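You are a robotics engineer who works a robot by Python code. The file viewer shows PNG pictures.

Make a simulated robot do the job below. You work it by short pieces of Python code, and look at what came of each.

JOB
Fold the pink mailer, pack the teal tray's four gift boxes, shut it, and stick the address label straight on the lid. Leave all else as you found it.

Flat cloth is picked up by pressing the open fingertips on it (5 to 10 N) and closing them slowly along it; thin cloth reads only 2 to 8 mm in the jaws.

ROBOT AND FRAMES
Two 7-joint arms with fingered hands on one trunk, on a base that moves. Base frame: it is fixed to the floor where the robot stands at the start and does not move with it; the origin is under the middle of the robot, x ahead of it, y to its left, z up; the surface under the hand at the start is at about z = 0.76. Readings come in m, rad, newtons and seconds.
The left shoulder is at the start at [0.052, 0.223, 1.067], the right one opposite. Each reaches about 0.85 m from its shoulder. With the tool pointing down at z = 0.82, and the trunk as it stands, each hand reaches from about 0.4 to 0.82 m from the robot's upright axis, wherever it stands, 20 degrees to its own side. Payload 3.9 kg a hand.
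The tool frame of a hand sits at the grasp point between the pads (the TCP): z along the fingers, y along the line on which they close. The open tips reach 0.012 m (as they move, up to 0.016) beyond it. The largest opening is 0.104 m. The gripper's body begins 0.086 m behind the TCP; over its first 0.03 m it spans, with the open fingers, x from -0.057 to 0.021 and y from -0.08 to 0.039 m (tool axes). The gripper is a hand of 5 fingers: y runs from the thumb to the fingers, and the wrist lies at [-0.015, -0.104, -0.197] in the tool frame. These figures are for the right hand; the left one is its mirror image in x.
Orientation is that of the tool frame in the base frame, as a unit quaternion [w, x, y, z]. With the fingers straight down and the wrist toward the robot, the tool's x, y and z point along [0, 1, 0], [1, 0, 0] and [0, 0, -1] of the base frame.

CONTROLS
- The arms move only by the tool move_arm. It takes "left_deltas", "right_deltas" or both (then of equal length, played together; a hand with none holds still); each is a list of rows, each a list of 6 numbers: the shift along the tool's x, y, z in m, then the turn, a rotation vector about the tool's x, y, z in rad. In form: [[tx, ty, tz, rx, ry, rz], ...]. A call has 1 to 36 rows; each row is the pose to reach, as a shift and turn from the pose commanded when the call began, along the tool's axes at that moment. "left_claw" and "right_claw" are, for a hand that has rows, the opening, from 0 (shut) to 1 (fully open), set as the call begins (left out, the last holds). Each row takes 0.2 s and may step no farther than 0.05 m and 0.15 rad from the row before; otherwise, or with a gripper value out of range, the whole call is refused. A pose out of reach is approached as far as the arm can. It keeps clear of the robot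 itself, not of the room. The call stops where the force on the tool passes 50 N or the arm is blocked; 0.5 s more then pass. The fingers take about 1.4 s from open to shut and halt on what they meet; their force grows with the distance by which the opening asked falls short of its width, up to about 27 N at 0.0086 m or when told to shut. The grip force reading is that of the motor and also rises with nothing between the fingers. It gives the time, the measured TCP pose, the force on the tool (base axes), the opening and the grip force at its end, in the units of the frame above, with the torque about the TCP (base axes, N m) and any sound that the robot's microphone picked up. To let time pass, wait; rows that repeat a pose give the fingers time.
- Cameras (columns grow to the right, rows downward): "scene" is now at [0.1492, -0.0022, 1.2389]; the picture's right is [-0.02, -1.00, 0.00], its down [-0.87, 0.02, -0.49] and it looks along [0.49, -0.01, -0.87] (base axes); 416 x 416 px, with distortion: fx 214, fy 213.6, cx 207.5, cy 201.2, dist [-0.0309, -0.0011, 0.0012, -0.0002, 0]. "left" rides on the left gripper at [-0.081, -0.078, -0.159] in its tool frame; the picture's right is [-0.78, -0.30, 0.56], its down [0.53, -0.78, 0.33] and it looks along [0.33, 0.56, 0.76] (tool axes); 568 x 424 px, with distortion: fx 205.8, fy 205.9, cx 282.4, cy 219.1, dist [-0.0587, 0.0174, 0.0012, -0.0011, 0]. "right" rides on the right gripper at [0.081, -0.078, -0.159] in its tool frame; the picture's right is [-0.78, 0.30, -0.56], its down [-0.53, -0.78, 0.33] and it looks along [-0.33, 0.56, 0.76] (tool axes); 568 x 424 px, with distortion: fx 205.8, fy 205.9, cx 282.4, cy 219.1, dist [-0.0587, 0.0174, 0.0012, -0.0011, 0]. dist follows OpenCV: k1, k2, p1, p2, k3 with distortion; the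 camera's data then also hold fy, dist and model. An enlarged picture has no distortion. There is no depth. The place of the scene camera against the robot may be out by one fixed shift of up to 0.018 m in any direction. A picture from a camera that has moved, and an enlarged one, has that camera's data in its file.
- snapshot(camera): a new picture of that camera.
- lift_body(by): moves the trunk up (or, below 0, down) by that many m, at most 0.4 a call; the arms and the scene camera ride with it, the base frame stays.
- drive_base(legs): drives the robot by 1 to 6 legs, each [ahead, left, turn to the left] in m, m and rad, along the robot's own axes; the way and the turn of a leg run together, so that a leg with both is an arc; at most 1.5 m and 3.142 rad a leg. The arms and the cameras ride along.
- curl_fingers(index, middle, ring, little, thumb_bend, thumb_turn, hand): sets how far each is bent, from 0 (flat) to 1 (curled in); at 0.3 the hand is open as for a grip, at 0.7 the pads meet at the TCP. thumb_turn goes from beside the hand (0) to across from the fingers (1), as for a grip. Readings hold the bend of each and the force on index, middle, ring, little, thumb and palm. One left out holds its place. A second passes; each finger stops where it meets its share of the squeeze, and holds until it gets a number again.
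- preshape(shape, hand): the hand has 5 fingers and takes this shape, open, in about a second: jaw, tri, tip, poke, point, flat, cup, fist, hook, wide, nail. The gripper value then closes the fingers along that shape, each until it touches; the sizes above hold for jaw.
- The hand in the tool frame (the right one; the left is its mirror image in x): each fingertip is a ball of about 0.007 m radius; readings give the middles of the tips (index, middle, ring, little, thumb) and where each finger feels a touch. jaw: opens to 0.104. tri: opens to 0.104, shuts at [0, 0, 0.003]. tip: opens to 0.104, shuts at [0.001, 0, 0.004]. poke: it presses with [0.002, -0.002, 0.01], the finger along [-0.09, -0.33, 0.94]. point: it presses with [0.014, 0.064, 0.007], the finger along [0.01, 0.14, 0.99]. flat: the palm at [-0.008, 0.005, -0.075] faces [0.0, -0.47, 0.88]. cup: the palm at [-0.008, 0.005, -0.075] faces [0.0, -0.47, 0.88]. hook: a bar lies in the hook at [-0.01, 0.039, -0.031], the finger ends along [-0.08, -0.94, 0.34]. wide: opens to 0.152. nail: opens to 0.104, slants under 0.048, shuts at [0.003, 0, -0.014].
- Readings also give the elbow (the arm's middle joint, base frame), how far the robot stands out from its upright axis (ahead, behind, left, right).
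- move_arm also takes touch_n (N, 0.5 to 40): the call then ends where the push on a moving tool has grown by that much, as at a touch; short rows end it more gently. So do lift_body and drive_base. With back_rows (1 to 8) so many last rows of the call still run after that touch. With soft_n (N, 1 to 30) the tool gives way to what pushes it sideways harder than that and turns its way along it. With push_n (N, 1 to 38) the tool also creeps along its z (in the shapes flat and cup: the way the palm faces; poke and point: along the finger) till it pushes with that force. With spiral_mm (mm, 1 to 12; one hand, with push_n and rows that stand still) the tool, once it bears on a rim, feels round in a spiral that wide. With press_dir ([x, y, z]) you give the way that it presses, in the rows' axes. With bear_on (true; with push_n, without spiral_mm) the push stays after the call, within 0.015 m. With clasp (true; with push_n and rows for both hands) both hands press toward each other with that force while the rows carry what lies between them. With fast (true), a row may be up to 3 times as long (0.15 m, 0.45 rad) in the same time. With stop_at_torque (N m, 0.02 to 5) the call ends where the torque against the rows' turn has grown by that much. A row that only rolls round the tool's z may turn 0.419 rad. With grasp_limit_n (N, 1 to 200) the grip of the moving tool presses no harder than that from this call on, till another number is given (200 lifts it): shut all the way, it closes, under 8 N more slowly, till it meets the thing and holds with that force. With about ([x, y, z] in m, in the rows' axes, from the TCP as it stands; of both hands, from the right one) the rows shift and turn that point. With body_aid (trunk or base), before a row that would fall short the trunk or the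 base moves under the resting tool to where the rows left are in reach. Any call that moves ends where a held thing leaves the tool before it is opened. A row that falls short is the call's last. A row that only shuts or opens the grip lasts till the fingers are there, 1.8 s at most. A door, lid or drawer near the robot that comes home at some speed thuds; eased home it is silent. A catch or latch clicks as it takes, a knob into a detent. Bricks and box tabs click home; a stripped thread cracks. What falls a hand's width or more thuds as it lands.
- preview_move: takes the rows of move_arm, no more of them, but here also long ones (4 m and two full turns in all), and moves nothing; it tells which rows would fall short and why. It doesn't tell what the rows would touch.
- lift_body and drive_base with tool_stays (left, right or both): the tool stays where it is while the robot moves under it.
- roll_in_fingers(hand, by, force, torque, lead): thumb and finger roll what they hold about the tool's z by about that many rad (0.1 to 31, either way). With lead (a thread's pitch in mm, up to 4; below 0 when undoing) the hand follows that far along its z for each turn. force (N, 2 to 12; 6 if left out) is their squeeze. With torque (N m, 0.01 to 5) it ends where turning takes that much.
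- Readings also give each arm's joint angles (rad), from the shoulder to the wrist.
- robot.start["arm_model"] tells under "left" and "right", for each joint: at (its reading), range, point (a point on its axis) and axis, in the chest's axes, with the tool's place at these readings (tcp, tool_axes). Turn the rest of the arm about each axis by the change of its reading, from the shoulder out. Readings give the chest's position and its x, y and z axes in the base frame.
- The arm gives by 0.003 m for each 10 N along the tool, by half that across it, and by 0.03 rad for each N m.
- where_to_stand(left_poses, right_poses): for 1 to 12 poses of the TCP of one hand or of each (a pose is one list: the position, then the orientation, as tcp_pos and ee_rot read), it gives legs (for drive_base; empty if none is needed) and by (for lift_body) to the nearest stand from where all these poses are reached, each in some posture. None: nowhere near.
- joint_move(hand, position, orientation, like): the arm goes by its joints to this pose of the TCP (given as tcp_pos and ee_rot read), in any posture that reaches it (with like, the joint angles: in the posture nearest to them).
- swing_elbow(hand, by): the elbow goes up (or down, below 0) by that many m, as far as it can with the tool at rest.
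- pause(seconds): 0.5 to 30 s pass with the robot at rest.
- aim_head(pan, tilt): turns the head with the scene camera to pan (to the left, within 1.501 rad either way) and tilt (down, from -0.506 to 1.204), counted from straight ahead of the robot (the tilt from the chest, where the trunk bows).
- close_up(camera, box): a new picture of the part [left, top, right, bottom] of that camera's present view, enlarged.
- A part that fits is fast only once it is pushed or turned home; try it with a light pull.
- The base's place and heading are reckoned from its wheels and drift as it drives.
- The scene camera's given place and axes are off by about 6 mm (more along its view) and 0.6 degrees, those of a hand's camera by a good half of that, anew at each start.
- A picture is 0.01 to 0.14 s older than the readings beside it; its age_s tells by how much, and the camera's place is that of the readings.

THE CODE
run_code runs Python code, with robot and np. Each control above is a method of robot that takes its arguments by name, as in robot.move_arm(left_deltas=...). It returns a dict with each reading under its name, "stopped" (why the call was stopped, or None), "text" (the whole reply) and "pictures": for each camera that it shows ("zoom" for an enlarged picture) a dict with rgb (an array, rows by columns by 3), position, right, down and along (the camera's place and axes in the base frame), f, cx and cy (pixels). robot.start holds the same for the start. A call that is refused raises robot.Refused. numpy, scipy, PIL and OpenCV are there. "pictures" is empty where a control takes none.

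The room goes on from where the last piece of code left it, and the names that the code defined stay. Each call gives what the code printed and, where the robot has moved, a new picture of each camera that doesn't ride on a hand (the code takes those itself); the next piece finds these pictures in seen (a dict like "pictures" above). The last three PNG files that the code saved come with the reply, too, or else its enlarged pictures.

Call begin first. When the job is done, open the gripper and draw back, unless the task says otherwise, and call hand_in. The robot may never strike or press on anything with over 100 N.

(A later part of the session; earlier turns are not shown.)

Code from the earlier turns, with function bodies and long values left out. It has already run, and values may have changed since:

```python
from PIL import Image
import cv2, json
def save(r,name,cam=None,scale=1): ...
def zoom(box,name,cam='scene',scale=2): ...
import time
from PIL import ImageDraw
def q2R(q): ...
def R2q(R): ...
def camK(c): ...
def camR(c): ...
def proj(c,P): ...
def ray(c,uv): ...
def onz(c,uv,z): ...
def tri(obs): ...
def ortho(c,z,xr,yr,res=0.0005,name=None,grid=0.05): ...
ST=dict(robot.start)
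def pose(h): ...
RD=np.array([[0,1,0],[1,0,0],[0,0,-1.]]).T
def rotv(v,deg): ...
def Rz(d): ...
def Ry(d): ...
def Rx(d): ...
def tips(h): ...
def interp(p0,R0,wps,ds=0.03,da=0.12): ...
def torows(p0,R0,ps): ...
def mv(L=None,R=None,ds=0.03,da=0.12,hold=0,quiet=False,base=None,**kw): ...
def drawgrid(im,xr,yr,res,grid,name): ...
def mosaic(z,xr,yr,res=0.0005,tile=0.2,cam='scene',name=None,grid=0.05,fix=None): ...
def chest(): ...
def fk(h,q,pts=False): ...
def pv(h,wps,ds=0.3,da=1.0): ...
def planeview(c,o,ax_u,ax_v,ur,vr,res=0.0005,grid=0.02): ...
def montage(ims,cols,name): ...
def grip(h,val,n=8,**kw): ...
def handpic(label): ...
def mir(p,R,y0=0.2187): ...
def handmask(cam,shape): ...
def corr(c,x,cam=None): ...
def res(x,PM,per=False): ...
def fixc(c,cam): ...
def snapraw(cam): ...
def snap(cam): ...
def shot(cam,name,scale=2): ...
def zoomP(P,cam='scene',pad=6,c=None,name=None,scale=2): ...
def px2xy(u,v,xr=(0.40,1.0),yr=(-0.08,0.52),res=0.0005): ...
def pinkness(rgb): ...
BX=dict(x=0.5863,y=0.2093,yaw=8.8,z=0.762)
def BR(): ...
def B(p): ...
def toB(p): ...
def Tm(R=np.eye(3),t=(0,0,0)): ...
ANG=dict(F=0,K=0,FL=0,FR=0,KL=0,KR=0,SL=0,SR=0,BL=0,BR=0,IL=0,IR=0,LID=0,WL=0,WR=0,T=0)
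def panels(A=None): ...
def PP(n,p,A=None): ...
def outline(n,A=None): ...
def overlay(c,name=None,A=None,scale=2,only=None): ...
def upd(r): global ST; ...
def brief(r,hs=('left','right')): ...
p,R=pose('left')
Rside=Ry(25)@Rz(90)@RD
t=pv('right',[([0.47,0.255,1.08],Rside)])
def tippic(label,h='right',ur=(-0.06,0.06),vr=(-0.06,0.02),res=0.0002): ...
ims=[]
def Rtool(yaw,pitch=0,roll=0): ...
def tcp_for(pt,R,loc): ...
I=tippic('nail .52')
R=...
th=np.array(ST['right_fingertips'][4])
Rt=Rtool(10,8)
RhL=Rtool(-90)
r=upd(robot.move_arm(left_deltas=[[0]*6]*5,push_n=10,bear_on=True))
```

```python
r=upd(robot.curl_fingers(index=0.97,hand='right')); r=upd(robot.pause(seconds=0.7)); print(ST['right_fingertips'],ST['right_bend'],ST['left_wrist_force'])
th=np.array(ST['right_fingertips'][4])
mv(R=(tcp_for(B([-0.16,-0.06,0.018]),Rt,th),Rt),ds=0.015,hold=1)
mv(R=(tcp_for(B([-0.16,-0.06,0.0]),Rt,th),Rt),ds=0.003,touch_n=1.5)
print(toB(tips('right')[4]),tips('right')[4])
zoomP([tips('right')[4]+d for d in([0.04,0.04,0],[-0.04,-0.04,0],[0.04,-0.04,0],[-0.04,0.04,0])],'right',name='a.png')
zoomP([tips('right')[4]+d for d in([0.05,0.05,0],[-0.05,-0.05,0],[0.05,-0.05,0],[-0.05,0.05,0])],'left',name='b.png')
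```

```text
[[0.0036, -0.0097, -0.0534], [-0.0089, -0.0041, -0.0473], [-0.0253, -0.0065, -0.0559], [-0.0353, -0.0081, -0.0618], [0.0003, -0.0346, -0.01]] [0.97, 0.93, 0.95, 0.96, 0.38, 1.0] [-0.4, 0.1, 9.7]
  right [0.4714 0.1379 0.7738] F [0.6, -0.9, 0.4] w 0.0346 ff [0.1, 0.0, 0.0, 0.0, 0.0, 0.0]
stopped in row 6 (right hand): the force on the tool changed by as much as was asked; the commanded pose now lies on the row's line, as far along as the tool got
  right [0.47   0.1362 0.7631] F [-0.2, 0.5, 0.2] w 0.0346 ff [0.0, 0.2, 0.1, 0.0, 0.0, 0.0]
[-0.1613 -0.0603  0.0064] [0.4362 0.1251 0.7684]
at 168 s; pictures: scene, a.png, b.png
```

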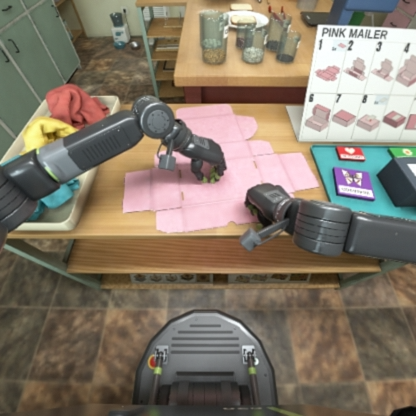

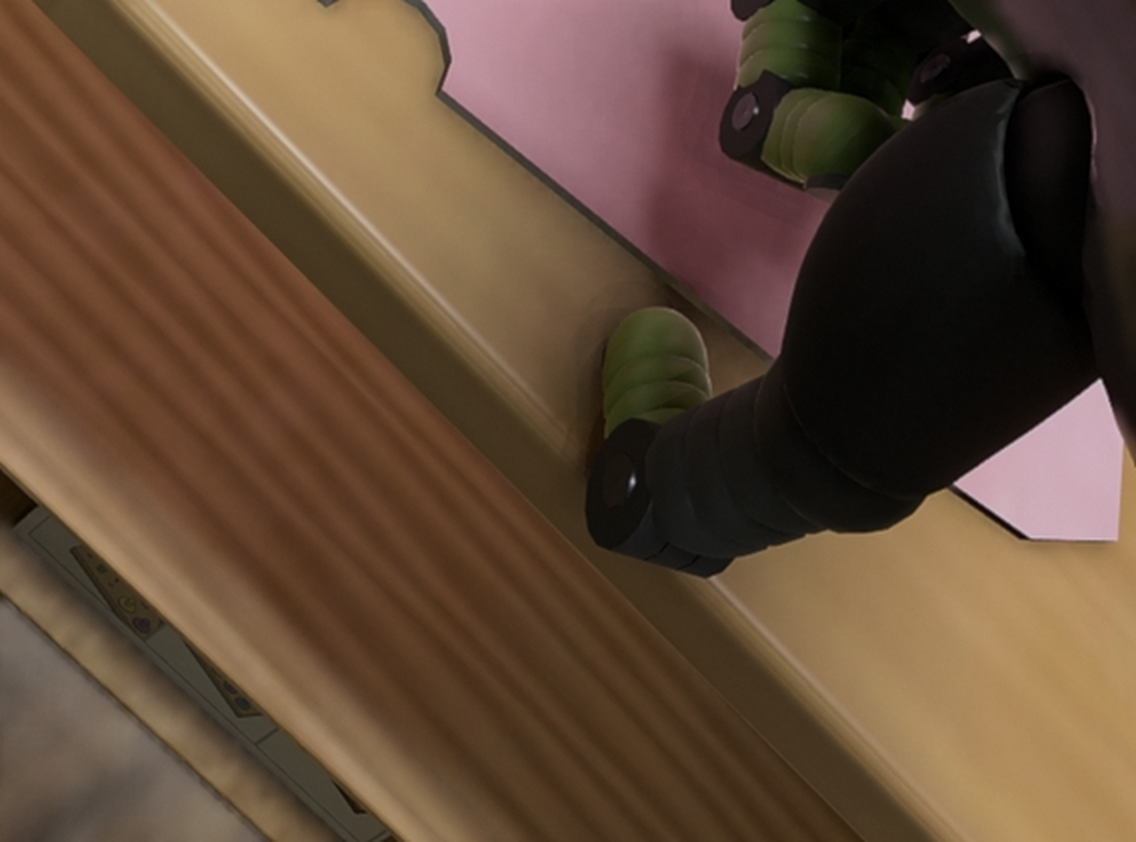

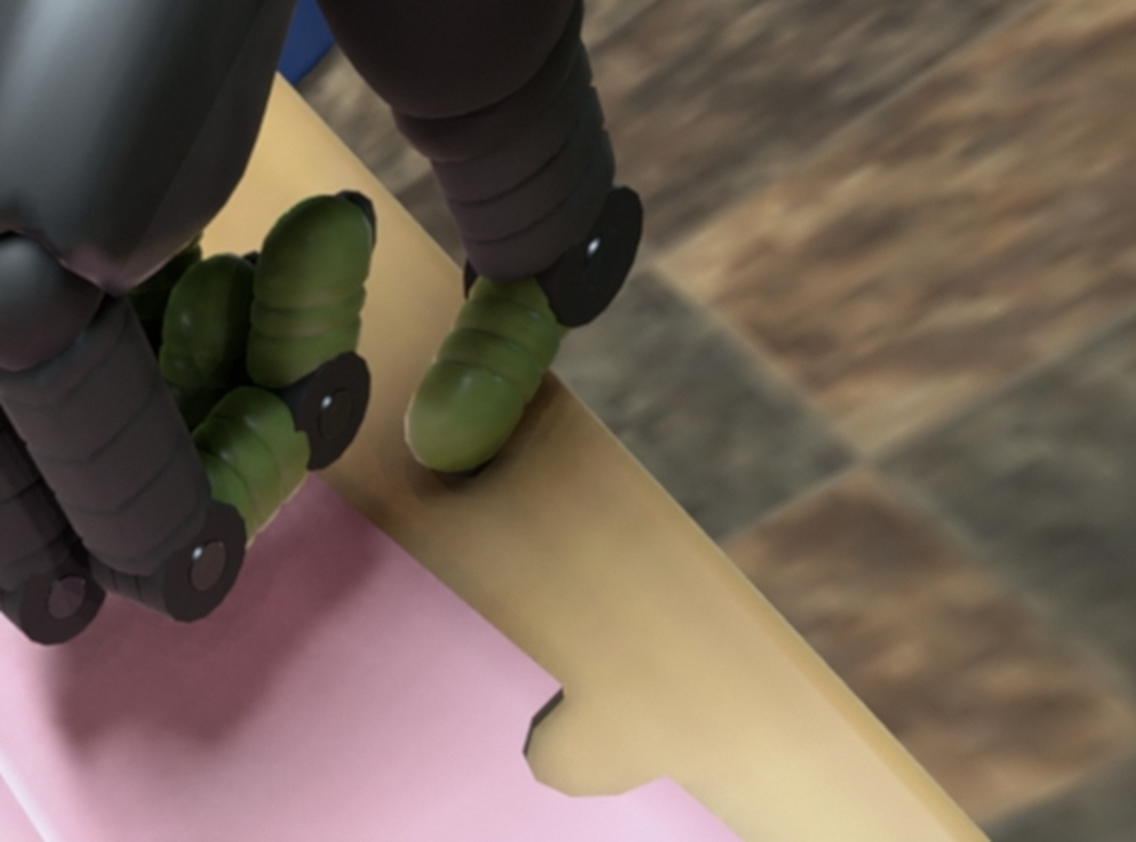

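```python
def rel(h,d,n=1,hold=0,**kw):
    p,R=pose(h); d=R.T@np.array(d,float)
    rows=[list(map(float,np.r_[d*(i+1)/n,0,0,0])) for i in range(n)]; rows+=[rows[-1]]*hold
    return upd(robot.move_arm(**{h+'_deltas':rows},**kw))
def F(h):
    return np.array(ST[h+'_wrist_force'])
def around(p,s=0.04): return [np.array(p)+d for d in([s,s,0],[-s,-s,0],[s,-s,0],[-s,s,0],[0,0,s],[0,0,-s])]
ex=BR()[:,0]
for i in range(6):
    r=rel('right',ex*0.003,1,hold=3,push_n=2.5)
    print(toB(tips('right')[4]),F('right'),r.get('right_mean force'),ST['right_finger forces'],r['stopped'])
    if ST['right_finger forces'][4]>5: break
zoomP(around(tips('right')[4],0.03),'right',name='a.png',scale=1.5)
zoomP(around(tips('right')[4],0.03),'left',name='b.png',scale=1.5)
```

```text
[-0.1575 -0.0611  0.0067] [-0.8 -0.1  3.6] [-0.84, -0.33, 2.37] [0.0, 0.1, 0.0, 0.0, 2.6, 0.2] None
[-0.1537 -0.0597  0.0065] [-0.3  0.   1.4] [-0.93, -0.13, 2.41] [0.0, 0.0, 0.0, 0.0, 2.0, 0.0] None
[-0.1503 -0.0604  0.0067] [ 0.2 -0.6  3.1] [-0.73, -0.6, 2.09] [0.1, 0.1, 0.0, 0.0, 2.4, 0.0] None
[-0.1482 -0.0598  0.0062] [-0.4  0.7  2.3] [-0.67, 0.11, 2.11] [0.0, 0.0, 0.0, 0.0, 3.1, 0.0] None
[-0.1495 -0.0607  0.0062] [-4.6 -0.7  1.7] [-3.6, -1.3, 3.26] [0.0, 0.1, 0.0, 0.0, 5.7, 0.1] None
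at 173 s; pictures: scene, a.png, b.png
```

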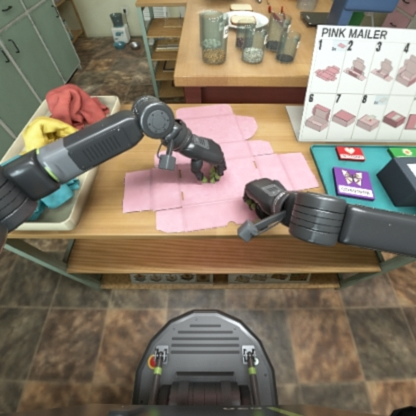

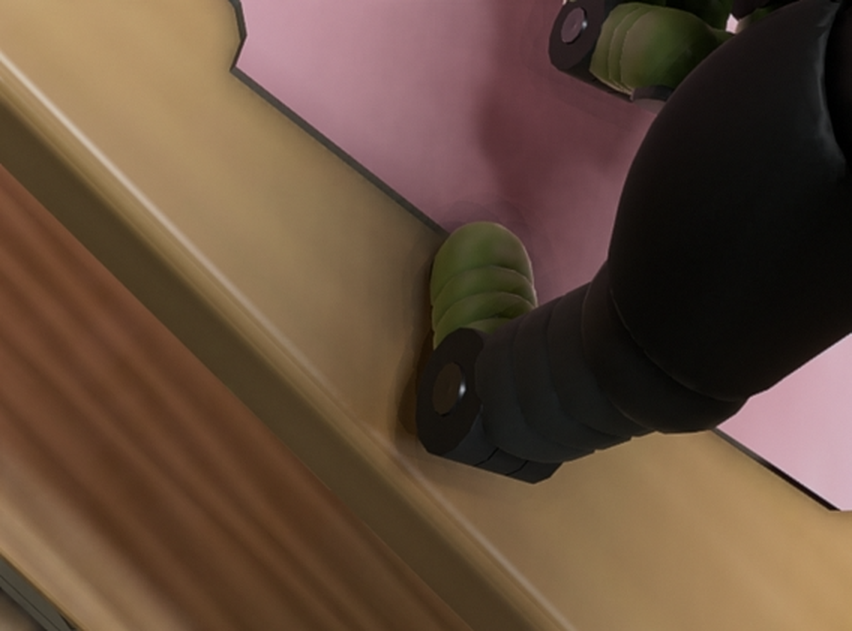

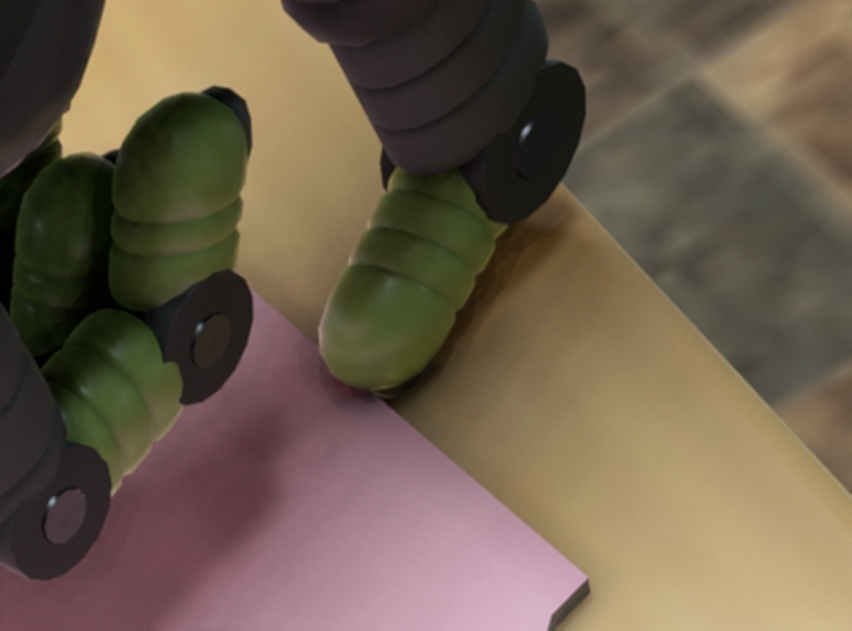

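```python
for i in range(3):
    r=rel('right',ex*0.0004+[0,0,0.004],2,hold=2)
    print(toB(tips('right')[4]),r.get('right_mean force'),ST['right_finger forces'],r['stopped'],F('left'))
zoomP(around(tips('right')[4],0.04),'right',name='a.png',scale=1.5)
zoomP(around(tips('right')[4],0.05),'left',name='b.png',scale=1.5)
overlay(zoomP(B([[-0.2,-0.2,0],[0.2,-0.2,0],[-0.2,0.2,0],[0.2,0.2,0]])),'c.png')
```

```text
[-0.1476 -0.0607  0.0085] [-3.17, -0.73, -0.77] [0.0, 0.0, 0.0, 0.0, 2.7, 0.1] None [-0.5 -0.4  9.8]
[-0.1428 -0.0599  0.0144] [-0.19, 0.22, 0.4] [0.0, 0.1, 0.1, 0.0, 0.1, 0.1] None [-1.2 -0.3 10.5]
[-0.1445 -0.0607  0.0164] [-0.01, 0.1, 0.04] [0.1, 0.0, 0.0, 0.1, 0.0, 0.1] None [-0.3 -0.5 10.1]
at 176 s; pictures: scene, a.png, b.png, c.png
```

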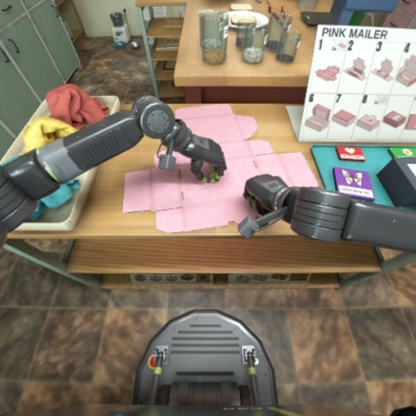

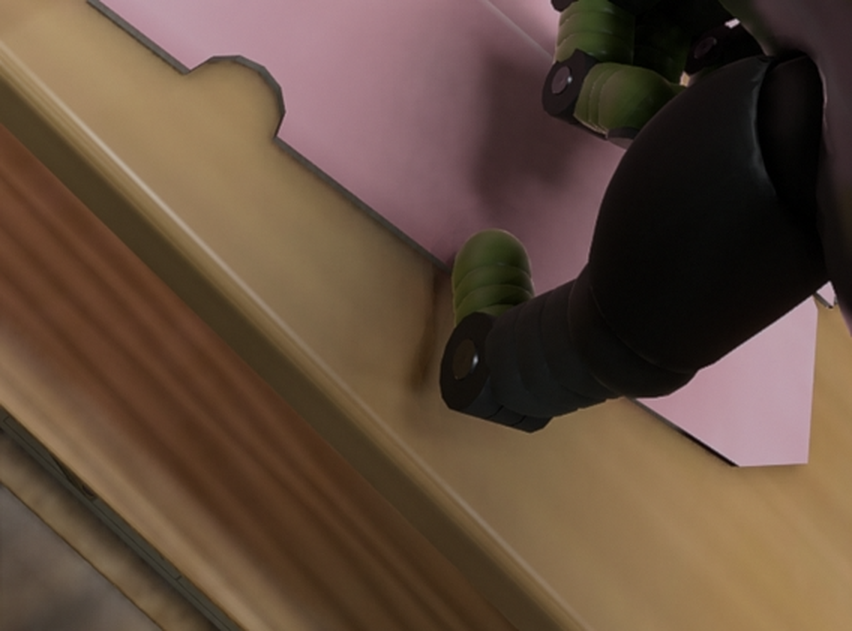

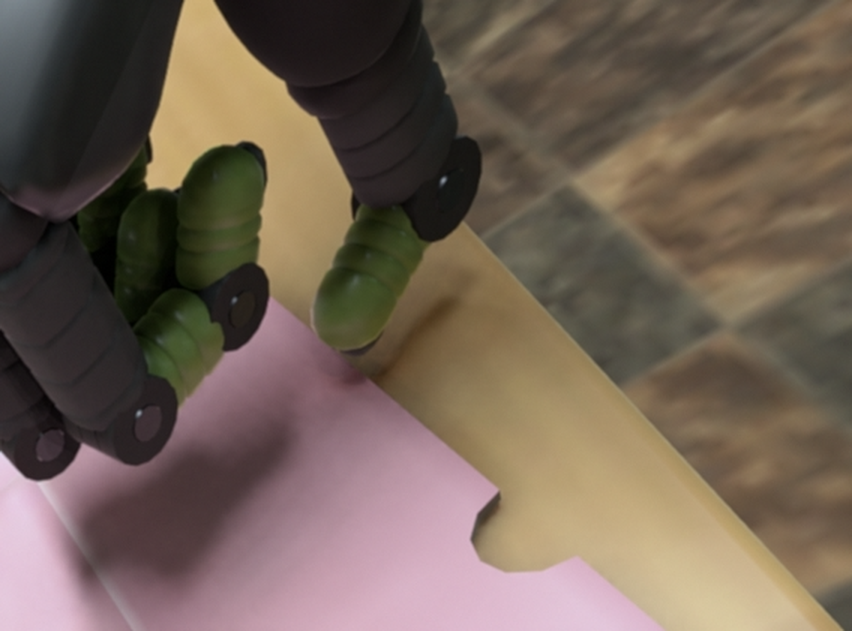

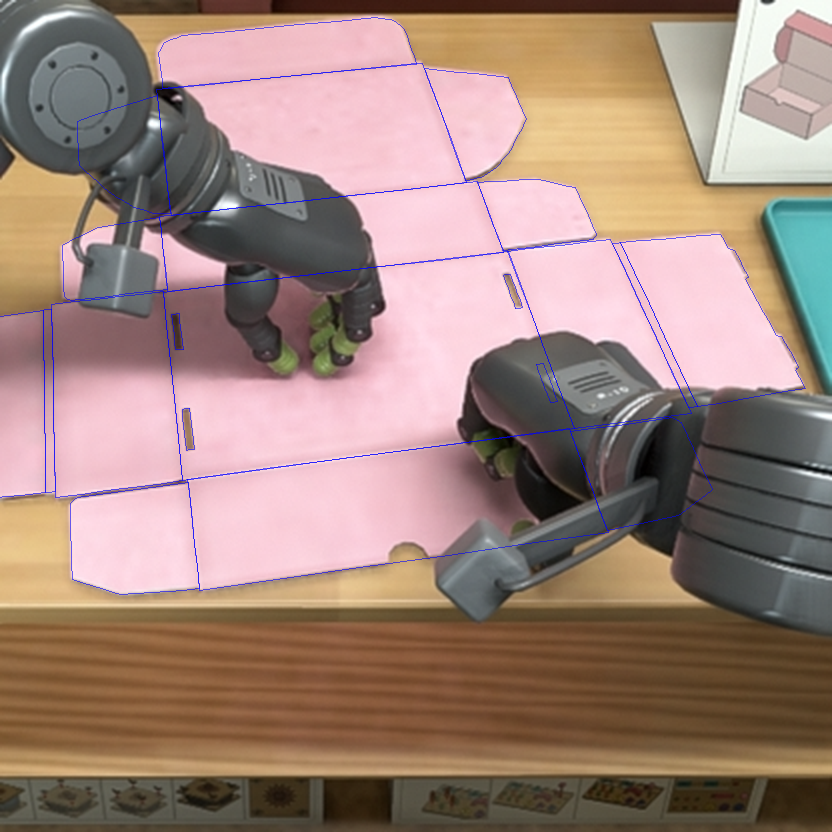

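```python
def mf(h):
    return np.array(ST.get(h+'_mean force',ST[h+'_wrist_force']))
def nailtry(h,k,edge,d,R,start=0.014,fmax=4.0,rise=0.012,verbose=True):
    """edge: point on table level at the edge; d: unit direction into the panel"""
    loc=np.array(ST[h+'_fingertips'][k]); key='L' if h=='left' else 'R'
    e=np.array(edge,float); d=np.array(d,float)
    cur=tips(h)[k]; s=e-d*start
    mv(**{key:[(tcp_for([cur[0],cur[1],max(cur[2],0.785)],pose(h)[1],loc),pose(h)[1]),(tcp_for([s[0],s[1],0.782],R,loc),R)]},ds=0.02,da=0.08,hold=1,quiet=True)
    mv(**{key:(tcp_for([s[0],s[1],0.762],R,loc),R)},ds=0.003,touch_n=1.5,quiet=True)
    def rep(t):
        if verbose: q=tips(h)[k]; f=mf(h); print(t,'s=%.4f z=%.4f Fd=%.2f Fz=%.2f ff=%.1f'%((q-e)@d,q[2],f@d,f[2],ST[h+'_finger forces'][k]))
    rep('down')
    for i in range(14):
        rel(h,d*(0.003 if i<1 else 0.0015),1,hold=3,push_n=2.5); rep('in')
        if mf(h)@d<-fmax or (tips(h)[k]-e)@d>0.004: break
    for i in range(int(rise/0.003)):
        rel(h,d*0.0005+[0,0,0.003],2,hold=2); rep('up')
nailtry('right',4,B([-0.1435,-0.06,0]),ex,Rtool(-5,22))
zoomP(around(tips('right')[4],0.05),'left',name='a.png',scale=1.5)
```

```text
down s=-0.0140 z=0.7667 Fd=0.01 Fz=0.04 ff=0.5
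in s=-0.0110 z=0.7675 Fd=-0.57 Fz=1.90 ff=2.5
in s=-0.0103 z=0.7671 Fd=-0.70 Fz=1.97 ff=2.7
in s=-0.0070 z=0.7665 Fd=-0.66 Fz=1.61 ff=2.0
in s=-0.0047 z=0.7676 Fd=-1.11 Fz=2.54 ff=2.5
in s=-0.0049 z=0.7676 Fd=-1.11 Fz=2.09 ff=3.2
in s=-0.0052 z=0.7684 Fd=-2.75 Fz=1.35 ff=3.5
in s=-0.0043 z=0.7678 Fd=-3.37 Fz=1.51 ff=3.8
in s=-0.0034 z=0.7689 Fd=-3.76 Fz=1.26 ff=4.5
in s=-0.0021 z=0.7682 Fd=-3.89 Fz=0.98 ff=4.2
in s=-0.0009 z=0.7686 Fd=-4.19 Fz=1.35 ff=4.7
up s=0.0005 z=0.7710 Fd=-3.53 Fz=-0.38 ff=3.3
up s=-0.0006 z=0.7728 Fd=-3.24 Fz=-1.00 ff=3.2
up s=0.0048 z=0.7768 Fd=0.03 Fz=-0.07 ff=0.0
up s=0.0048 z=0.7807 Fd=-0.24 Fz=0.30 ff=0.1
at 194 s; pictures: scene, a.png
```

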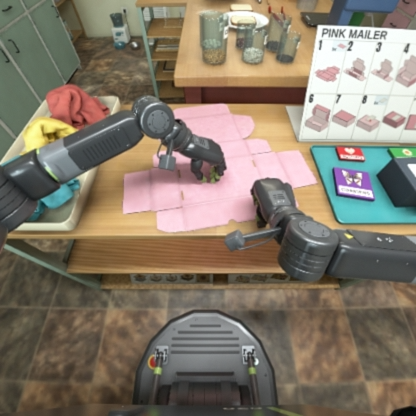

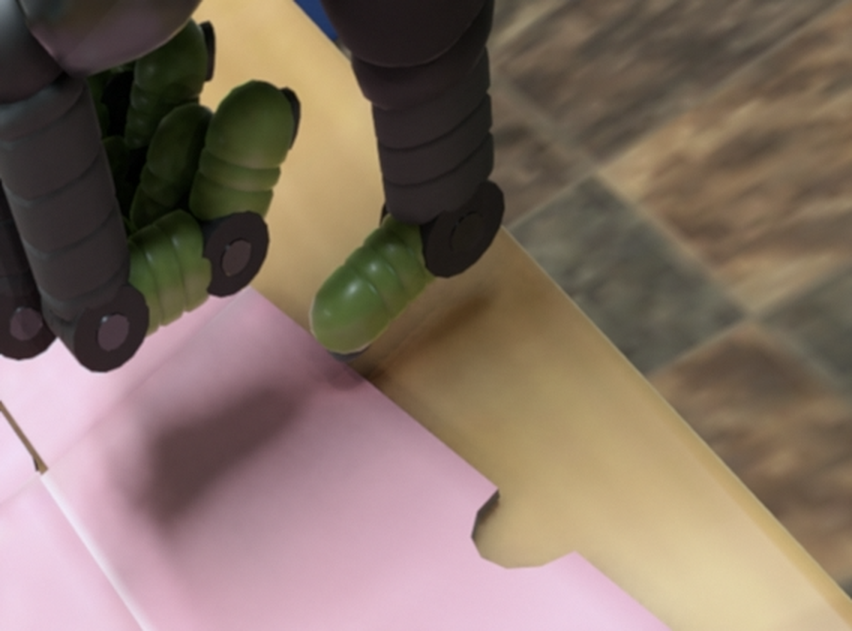

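```python
pl,Rl=pose('left'); pr,Rr=pose('right')
mv(L=(pl+[0,0.03,0.07],Rl),R=(pr+[0,-0.03,0.08],Rr),ds=0.015)
upd(robot.preshape(shape='flat',hand='left')); upd(robot.preshape(shape='flat',hand='right')); upd(robot.pause(seconds=1.0))
print(ST['left_fingertips'],ST['right_fingertips'],ST['right_bend'])
def slotmask(c):
    pass
def fitpose(cs,names=('floor',),A=None):
    pass
c=zoomP(B([[-0.16,-0.28,0],[0.36,-0.28,0],[-0.16,0.28,0],[0.36,0.28,0]])); overlay(c,'a.png')
```

```text
right hand out of reach, approached as far as the arm can: row 5 (row 5: joint 4 at its end (1 is at the shoulder); short by 0.015 m and 0.0 rad)
  left [0.5749 0.2717 0.8264] F [0.2, 0.0, -0.3] w 0.0157 ff [0.0, 0.0, 0.0, 0.0, 0.0, 0.0]
  right [0.4963 0.1102 0.8385] F [0.3, 0.9, 0.9] w 0.035 ff [0.0, 0.0, 0.1, 0.0, 0.0, 0.0]
[[-0.0124, 0.0961, -0.0245], [0.0111, 0.1063, -0.0191], [0.0333, 0.0984, -0.0239], [0.0547, 0.0723, -0.0331], [-0.0408, 0.056, -0.0472]] [[0.0118, 0.0958, -0.0237], [-0.0116, 0.1056, -0.0202], [-0.0333, 0.0976, -0.024], [-0.0548, 0.0755, -0.0358], [0.0412, 0.056, -0.0469]] [0.01, 0.0, 0.0, 0.01, 0.7, 0.01]
at 198 s; pictures: scene, a.png
```

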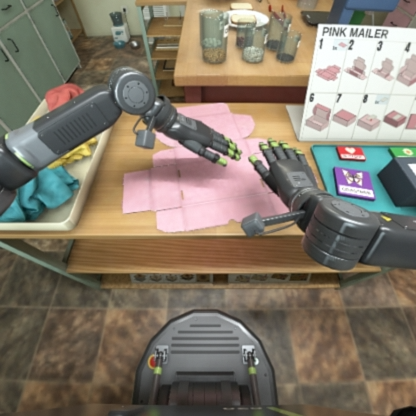

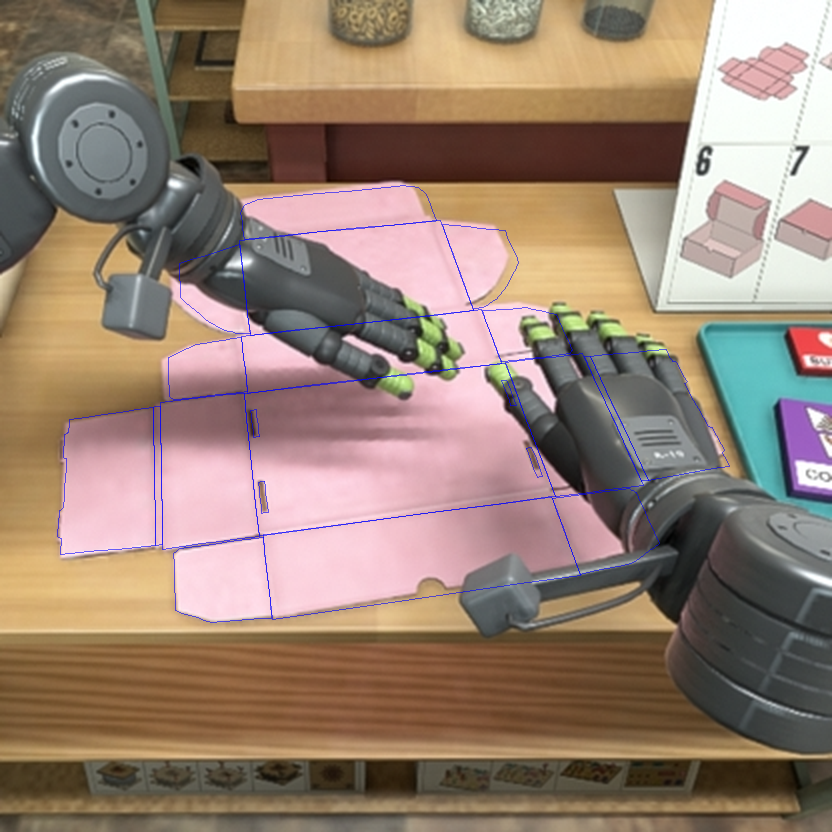

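```python
from scipy.optimize import minimize
def classes(c):
    f=cv2.GaussianBlur(c['rgb'],(0,0),0.6).astype(np.float32)+2; r,g,b=f[...,0],f[...,1],f[...,2]; s=r+g+b
    pink=((b-g)/s>0.004)&((r-g)/s>0.025)&(s>150)
    wood=((g-b)/s>0.04)&((r-g)/s>0.03)
    return pink,wood
def render(c,A=None,ss=2):
    H,W=c['rgb'].shape[:2]; m=np.zeros((H*ss,W*ss),np.uint8); P=panels(A)
    def poly(n,val):
        T,o=P[n]; uv=proj(c,np.c_[np.array(o),np.zeros(len(o))]@T[:3,:3].T+T[:3,3])
        cv2.fillPoly(m,[np.round(((uv+0.5)*ss-0.5)*16).astype(np.int32)],val,cv2.LINE_AA,4)
    poly('floor',255)
    for n in P:
        if n.startswith('slot'): poly(n,0)
    for n in P:
        if not n.startswith('slot') and n!='floor': poly(n,255)
    return cv2.resize(m,(W,H),interpolation=cv2.INTER_AREA).astype(np.float32)/255
def fit(cs,keys=('x','y','yaw'),show=True):
    if isinstance(cs,dict): cs=[cs]
    cl=[classes(c) for c in cs]
    sc=np.array([0.002 if k in('x','y','z') else (0.6 if k=='yaw' else 4.0) for k in keys]); x0=np.array([BX[k] if k in BX else ANG[k] for k in keys],float)
    def setv(v):
        for k,a in zip(keys,x0+v*sc): (BX if k in BX else ANG)[k]=float(a)
    def cost(v):
        setv(v); e=0
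        for c,(p,w) in zip(cs,cl):
            m=render(c); e+=((1-m)*p).sum()+(m*w).sum()
        return e+0.05*(v**2).sum()
    n=len(keys); v=np.zeros(n)
    for step in(2.0,0.7):
        s=minimize(cost,v,method='Nelder-Mead',options=dict(initial_simplex=np.r_[[v],v+np.eye(n)*step],xatol=0.05,fatol=0.5,maxfev=150*n)); v=s.x
    setv(v)
    if show: print('fit',{k:round(BX[k] if k in BX else ANG[k],4) for k in keys},'cost',round(s.fun))
t0=time.time(); fit(c); print(time.time()-t0)
mL=np.array(ST['left_fingertips'][1]); mR=np.array(ST['right_fingertips'][1])
RL=Rtool(-65,-8); RR=Rtool(50,-8)
pL=lambda z:tcp_for(B([0.0,0.075,z]),RL,mL); pR=lambda z:tcp_for(B([0.0,-0.075,z]),RR,mR)
pv('left',(pL(0.01),RL)); pv('right',(pR(0.01),RR))
mv(L=(pL(0.08),RL),ds=0.02)
mv(L=(pL(0.02),RL),R=[(pR(0.07),RR),(pR(0.02),RR)],ds=0.02,da=0.1,hold=1)
mv(L=(pL(0.0),RL),ds=0.004,touch_n=1.5); mv(R=(pR(0.0),RR),ds=0.004,touch_n=1.5)
print(tips('left')[1],tips('right')[1])
```

```text
fit {'x': 0.591, 'y': 0.2117, 'yaw': 10.5583} cost 1463
1.0435431003570557
left every row is in reach
right every row is in reach
  left [0.5052 0.3673 0.8375] F [-0.4, 0.3, 0.2] w 0.0001 ff [0.0, 0.1, 0.0, 0.0, 0.0, 0.0]
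  left [0.5056 0.3688 0.7792] F [0.3, 0.5, 0.2] w 0.0001 ff [0.0, 0.0, 0.1, 0.1, 0.0, 0.0]
  right [0.5423 0.0503 0.7761] F [0.2, -0.6, 0.0] w 0.096 ff [0.1, 0.1, 0.0, 0.1, 0.1, 0.0]
stopped in row 6 (left hand): the force on the tool changed by as much as was asked; the commanded pose now lies on the row's line, as far along as the tool got
  left [0.5048 0.3646 0.7632] F [-0.2, -0.1, 0.3] w 0.0001 ff [0.0, 0.2, 0.1, 0.1, 0.0, 0.0]
stopped in row 5 (right hand): the force on the tool changed by as much as was asked; the commanded pose now lies on the row's line, as far along as the tool got
  right [0.5418 0.0497 0.7643] F [-0.9, 0.2, 0.6] w 0.096 ff [0.0, 0.9, 0.1, 0.0, 0.0, 0.0]
[0.5764 0.2845 0.769 ] [0.604  0.1381 0.7697]
at 206 s; pictures: scene
```

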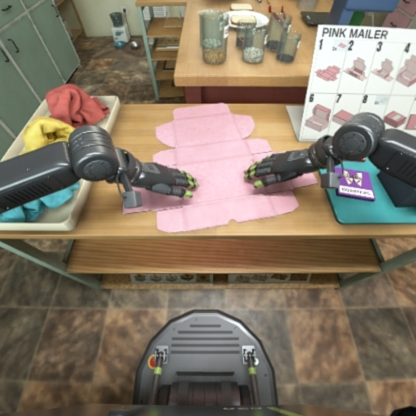

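```python
def down_in(h): return [float(x) for x in pose(h)[1].T@np.array([0,0,-1.])]
def slide2(x,y,yaw,f=5,ds=0.006):
    rb=BR(); b0=B([0,0,0]); pl,Rl=pose('left'); pr,Rr=pose('right')
    r=upd(robot.move_arm(left_deltas=[[0]*6]*5,right_deltas=[[0]*6]*5,push_n=f,press_dir=down_in('right'))); brief(r)
    pl,Rl=pose('left'); pr,Rr=pose('right')
    dR=Rz(yaw-BX['yaw']); b1=np.array([x,y,b0[2]])
    r=mv(L=(b1+dR@(pl-b0),dR@Rl),R=(b1+dR@(pr-b0),dR@Rr),ds=ds,da=0.03,push_n=f,press_dir=down_in('right'),hold=1)
    BX.update(x=x,y=y,yaw=yaw)
slide2(0.522,0.265,0.0)
c=zoomP(B([[-0.16,-0.28,0],[0.36,-0.28,0],[-0.16,0.28,0],[0.36,0.28,0]])); fit(c); overlay(c,'a.png')
```

```text
left [0.5059 0.3648 0.7609] F [-0.6, 0.9, 4.1] w 0.0001 ff [0.1, 4.1, 0.0, 0.1, 0.0, 0.0]
  right [0.5423 0.0506 0.7615] F [0.4, -1.4, 4.1] w 0.096 ff [0.1, 3.8, 0.1, 0.0, 0.0, 0.0]
  left [0.4671 0.432  0.7624] F [0.2, 1.3, 6.1] w 0.0001 ff [0.0, 6.6, 0.1, 0.0, 0.0, 0.0]
  right [0.4454 0.1151 0.761 ] F [1.8, -1.1, 2.6] w 0.096 ff [0.1, 2.8, 0.0, 0.0, 0.2, 0.1]
fit {'x': 0.5731, 'y': 0.224, 'yaw': 7.6609} cost 569
at 213 s; pictures: scene, a.png
```

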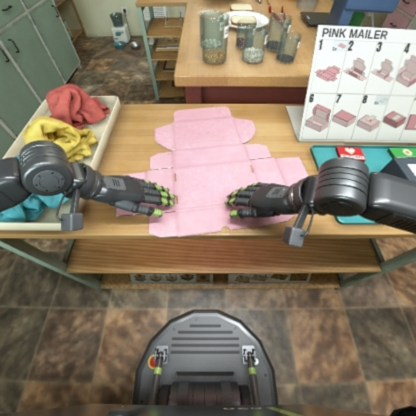

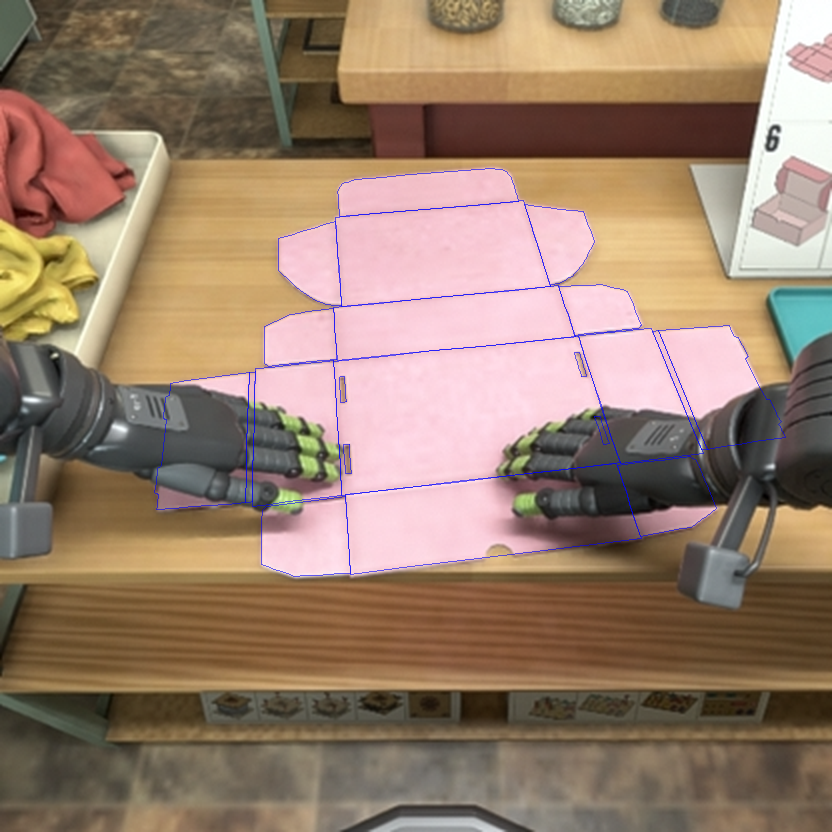

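```python
def boxview(name='a.png',keys=('x','y','yaw'),A=None,ov=True,ext=None):
    ext=ext or [[-0.16,-0.28,0],[0.36,-0.2,0],[-0.16,0.28,0],[0.36,0.2,0]]
    c=zoomP(B(ext))
    if keys: fit(c,keys)
    if name:
        if ov: overlay(c,name,A)
        else: Image.fromarray(c['rgb']).resize((832,832),Image.LANCZOS).save(name)
    return c
pl,Rl=pose('left'); pr,Rr=pose('right')
RL=Rtool(-65,-8); RR=Rtool(50,-8)
pL=lambda z:tcp_for(B([0.04,0.075,z]),RL,mL); pR=lambda z:tcp_for(B([0.04,-0.075,z]),RR,mR)
mv(L=[(pl+[0,0,0.015],Rl),(pL(0.02),RL),(pL(0.012),RL)],R=[(pr+[0,0,0.015],Rr),(pR(0.02),RR),(pR(0.012),RR)],ds=0.015,hold=1,quiet=True)
r=upd(robot.move_arm(left_deltas=[[0]*6]*10,right_deltas=[[0]*6]*10,push_n=12,press_dir=down_in('right'))); brief(r)
pl,Rl=pose('left'); pr,Rr=pose('right'); print(tips('left')[1],tips('right')[1])
d=np.array([-0.025,0.0,0])
mv(L=(pl+d,Rl),R=(pr+d,Rr),ds=0.002,push_n=12,press_dir=down_in('right'),hold=2); print(mf('left'),mf('right'))
c=boxview()
```

```text
left [0.5332 0.3872 0.7587] F [-1.9, 1.7, 10.1] w 0.0001 ff [0.0, 10.4, 0.0, 0.0, 0.0, 0.0]
  right [0.5552 0.0718 0.758 ] F [-2.4, -2.6, 11.3] w 0.096 ff [0.1, 11.1, 0.0, 0.0, 0.0, 0.0]
[0.6003 0.2997 0.7682] [0.6215 0.1598 0.7677]
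  left [0.5136 0.3861 0.7592] F [5.3, -1.3, 13.0] w 0.0001 ff [0.1, 13.0, 0.0, 0.0, 0.0, 0.0]
  right [0.5347 0.0734 0.7587] F [5.0, 0.2, 12.8] w 0.096 ff [0.1, 12.7, 0.0, 0.0, 0.1, 0.0]
[ 4.71 -0.04 12.78] [ 4.54  0.3  12.91]
fit {'x': 0.5582, 'y': 0.2249, 'yaw': 7.2346} cost 1031
at 222 s; pictures: scene, a.png
```

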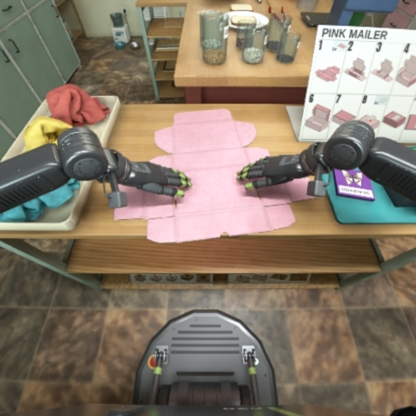

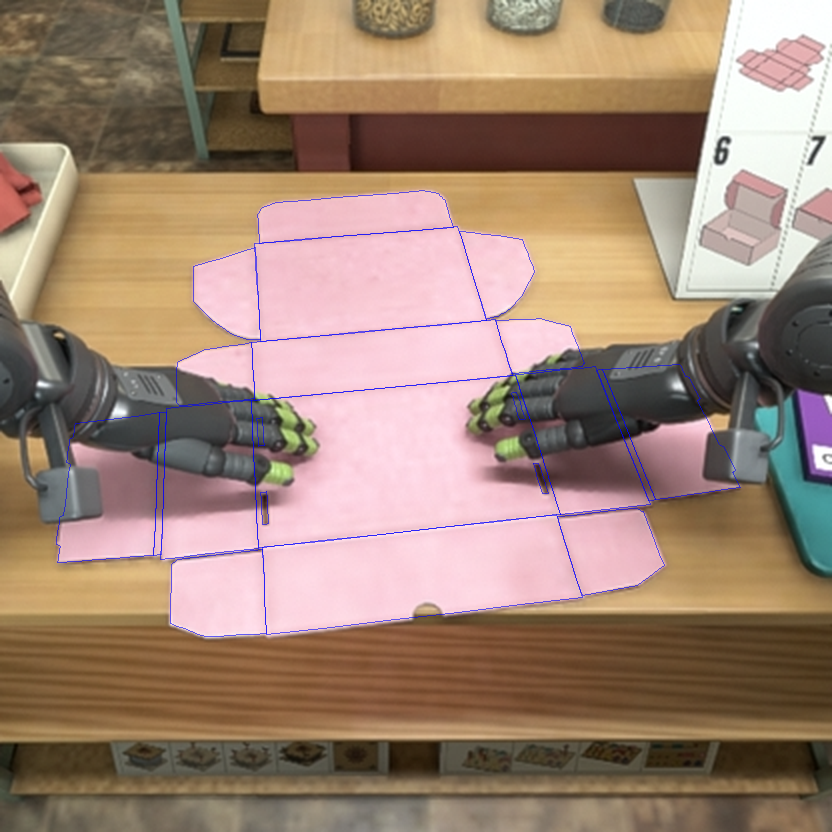

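```python
def slide2(x,y,yaw,f=12,ds=0.003):
    b0=B([0,0,0]); pl,Rl=pose('left'); pr,Rr=pose('right')
    dR=Rz(yaw-BX['yaw']); b1=np.array([x,y,b0[2]])
    r=mv(L=(b1+dR@(pl-b0),dR@Rl),R=(b1+dR@(pr-b0),dR@Rr),ds=ds,da=0.02,push_n=f,press_dir=down_in('right'),hold=1)
    BX.update(x=x,y=y,yaw=yaw)
slide2(0.522,0.265,0.0)
c=boxview()
```

```text
left [0.4947 0.4291 0.7595] F [2.6, -3.0, 11.9] w 0.0001 ff [0.0, 11.3, 0.1, 0.1, 0.0, 0.1]
  right [0.4783 0.1149 0.7571] F [3.4, -2.9, 13.0] w 0.096 ff [0.0, 12.3, 0.1, 0.0, 0.0, 0.0]
fit {'x': 0.5278, 'y': 0.2537, 'yaw': 2.969} cost 420
at 227 s; pictures: scene, a.png
```

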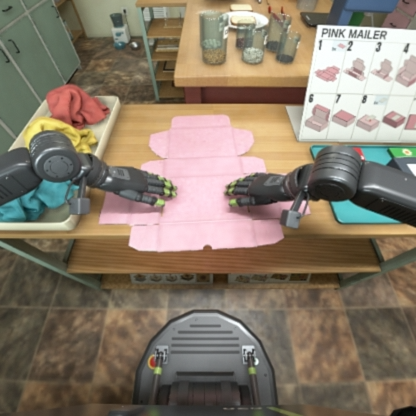

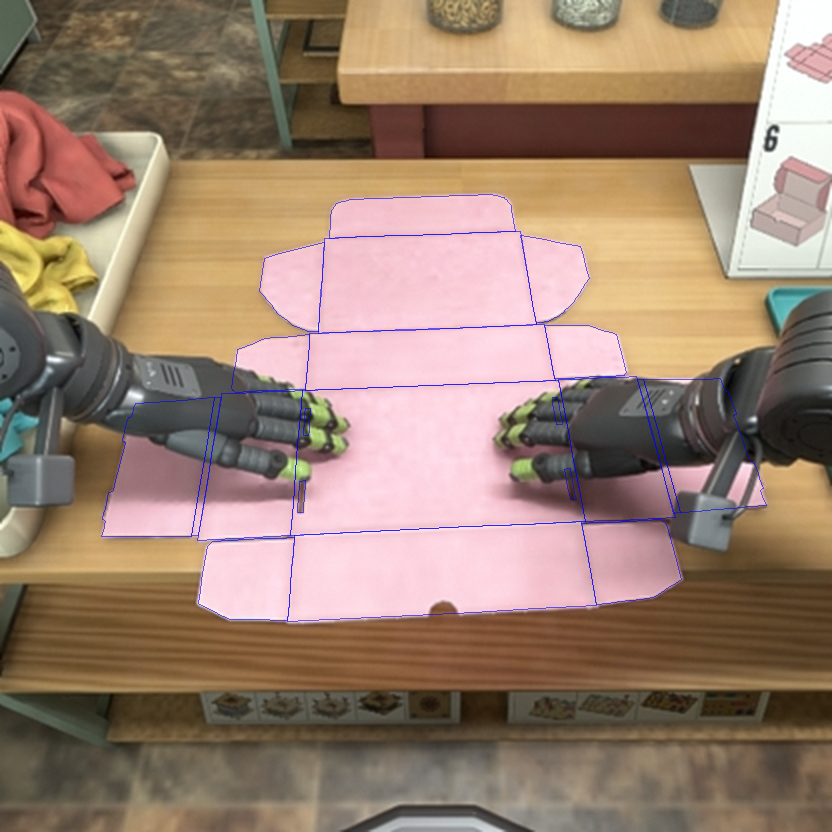

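```python
pl,Rl=pose('left'); pr,Rr=pose('right')
mv(L=(pl+[0,0.0,0.07],Rl),R=(pr+[0,0.0,0.08],Rr),ds=0.015)
upd(robot.preshape(shape='jaw',hand='left')); grip('left',0.15,6)
def thumbtool(h):
    upd(robot.preshape(shape='nail',hand=h)); grip(h,0.5,8)
    upd(robot.curl_fingers(index=0.97,hand=h)); upd(robot.pause(seconds=1.2)); print(ST[h+'_fingertips'],ST[h+'_bend'])
thumbtool('right')
th=np.array(ST['right_fingertips'][4])
c=boxview(name=None)
for yaw in(15,30,45):
    R=Rtool(yaw,5); print(yaw,end=' '); pv('right',[(tcp_for(B([-0.16,-0.06,0.03]),R,th),R),(tcp_for(B([-0.16,-0.06,-0.015]),R,th),R),(tcp_for(B([-0.13,-0.06,0.03]),R,th),R),(tcp_for(B([-0.07,-0.06,0.06]),R,th),R)])
```

```text
left [0.4954 0.4303 0.8228] F [0.0, -0.1, -0.3] w 0.0001 ff [0.1, 0.0, 0.0, 0.1, 0.0, 0.0]
  right [0.4782 0.1159 0.83  ] F [-0.3, -0.3, 0.2] w 0.096 ff [0.0, 0.0, 0.0, 0.0, 0.0, 0.0]
[[0.0048, -0.0107, -0.0519], [-0.0088, -0.004, -0.047], [-0.0251, -0.0072, -0.0554], [-0.0368, -0.009, -0.062], [0.0002, -0.0344, -0.0116]] [0.97, 0.93, 0.95, 0.96, 0.38, 1.0]
fit {'x': 0.5252, 'y': 0.2557, 'yaw': 2.5056} cost 584
15 right right hand would fall short: row 1 (row 1: joint 4 at its end (1 is at the shoulder); short by 0.011 m and 0.052 rad; another posture of the arm reaches the last pose; with body_aid the robot looks for a place from which the rows are in reach)
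30 right every row is in reach
45 right every row is in reach
at 239 s; pictures: scene, 368_zoom.png
```

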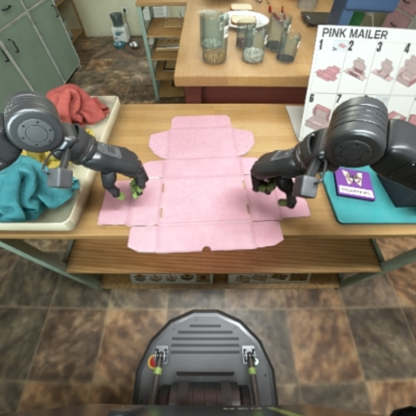

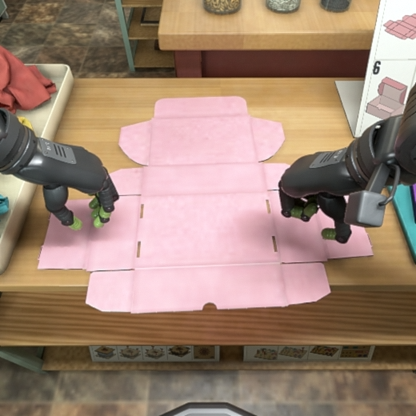

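```python
def holdat(h,pB,R,f=12,lift=0.05,loc=(0,0,0.004)):
    key='L' if h=='left' else 'R'; p,R0=pose(h); t=lambda z:tcp_for(B([pB[0],pB[1],z]),R,loc)
    top=max(p[2],t(lift)[2])
    mv(**{key:[([p[0],p[1],top],R0),(np.r_[t(lift)[:2],top],R),(t(0.018),R)]},ds=0.025,da=0.1,hold=1,quiet=True)
    mv(**{key:(t(0.0),R)},ds=0.004,touch_n=1.5,quiet=True)
    r=upd(robot.move_arm(**{h+'_deltas':[[0]*6]*8},push_n=f,bear_on=True,press_dir=down_in(h))); brief(r,[h])
holdat('left',(0.01,0.04),Rtool(-90))
Rt=Rtool(27,5)
T=lambda p:(tcp_for(p,Rt,th),Rt)
mv(R=[T(B([-0.165,-0.06,0.06])),T(B([-0.165,-0.06,-0.013]))],ds=0.02,hold=1)
mv(R=T(B([-0.1375,-0.06,-0.013])),ds=0.005,hold=1)
print(toB(tips('right')[4]))
def wallpt(n,ang,r,y,off=-0.009): return PP(n,[r,y,off],{n:ang})
for a in(0,5,10,20,30):
    mv(R=T(wallpt('F',a,np.interp(a,[0,30],[0.065,0.058]),0.06)),ds=0.004,hold=3,quiet=True)
    print(a,toB(tips('right')[4]),mf('right'),ST['right_finger forces'],F('left'))
overlay(zoomP(B([[-0.2,-0.2,0],[0.2,-0.2,0],[-0.2,0.2,0],[0.2,0.2,0]])),'a.png',{'F':30})
zoomP(around(tips('right')[4],0.07),'left',name='b.png',scale=1.5)
```

```text
left [0.5332 0.2954 0.7751] F [-0.8, 1.0, 11.8] w 0.0162 ff [0.4, 0.0, 0.0, 0.1, 11.4, 0.0]
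right hand out of reach, approached as far as the arm can: row 6 (row 6: joint 4 at its end (1 is at the shoulder); short by 0.007 m and 0.017 rad)
  right [0.4116 0.189  0.817 ] F [-0.2, 0.2, -0.4] w 0.0325 ff [0.0, 0.0, 0.0, 0.1, 0.0, 0.0]
  right [0.4166 0.2064 0.7511] F [-7.6, -7.3, 23.3] w 0.0316 ff [0.0, 0.0, 0.0, 0.1, 24.8, 0.0]
[-0.14   -0.0628 -0.0016]
0 [-0.14   -0.0631 -0.0023] [-16.72  -9.3   37.51] [0.0, 7.3, 0.0, 0.1, 34.7, 0.1] [-0.4  1.5 12. ]
5 [-0.1406 -0.0632 -0.0016] [-22.43 -11.01  39.82] [0.0, 9.5, 0.1, 0.0, 38.9, 0.0] [-1.6  0.6 10.5]
10 [-0.1395 -0.065  -0.0011] [-22.28 -11.53  32.25] [0.1, 7.1, 0.1, 0.0, 37.4, 0.1] [-1.   0.8 11.2]
20 [-0.1388 -0.062   0.002 ] [-22.28 -11.53  32.25] [0.1, 0.0, 0.0, 0.0, 17.4, 0.1] [ 0.3 -0.7  8.6]
30 [-0.1214 -0.0579  0.0191] [-0.4  -0.03  0.24] [0.0, 0.0, 0.0, 0.0, 0.0, 0.0] [-0.3 -0.2 11.2]
at 258 s; pictures: scene, a.png, b.png
```

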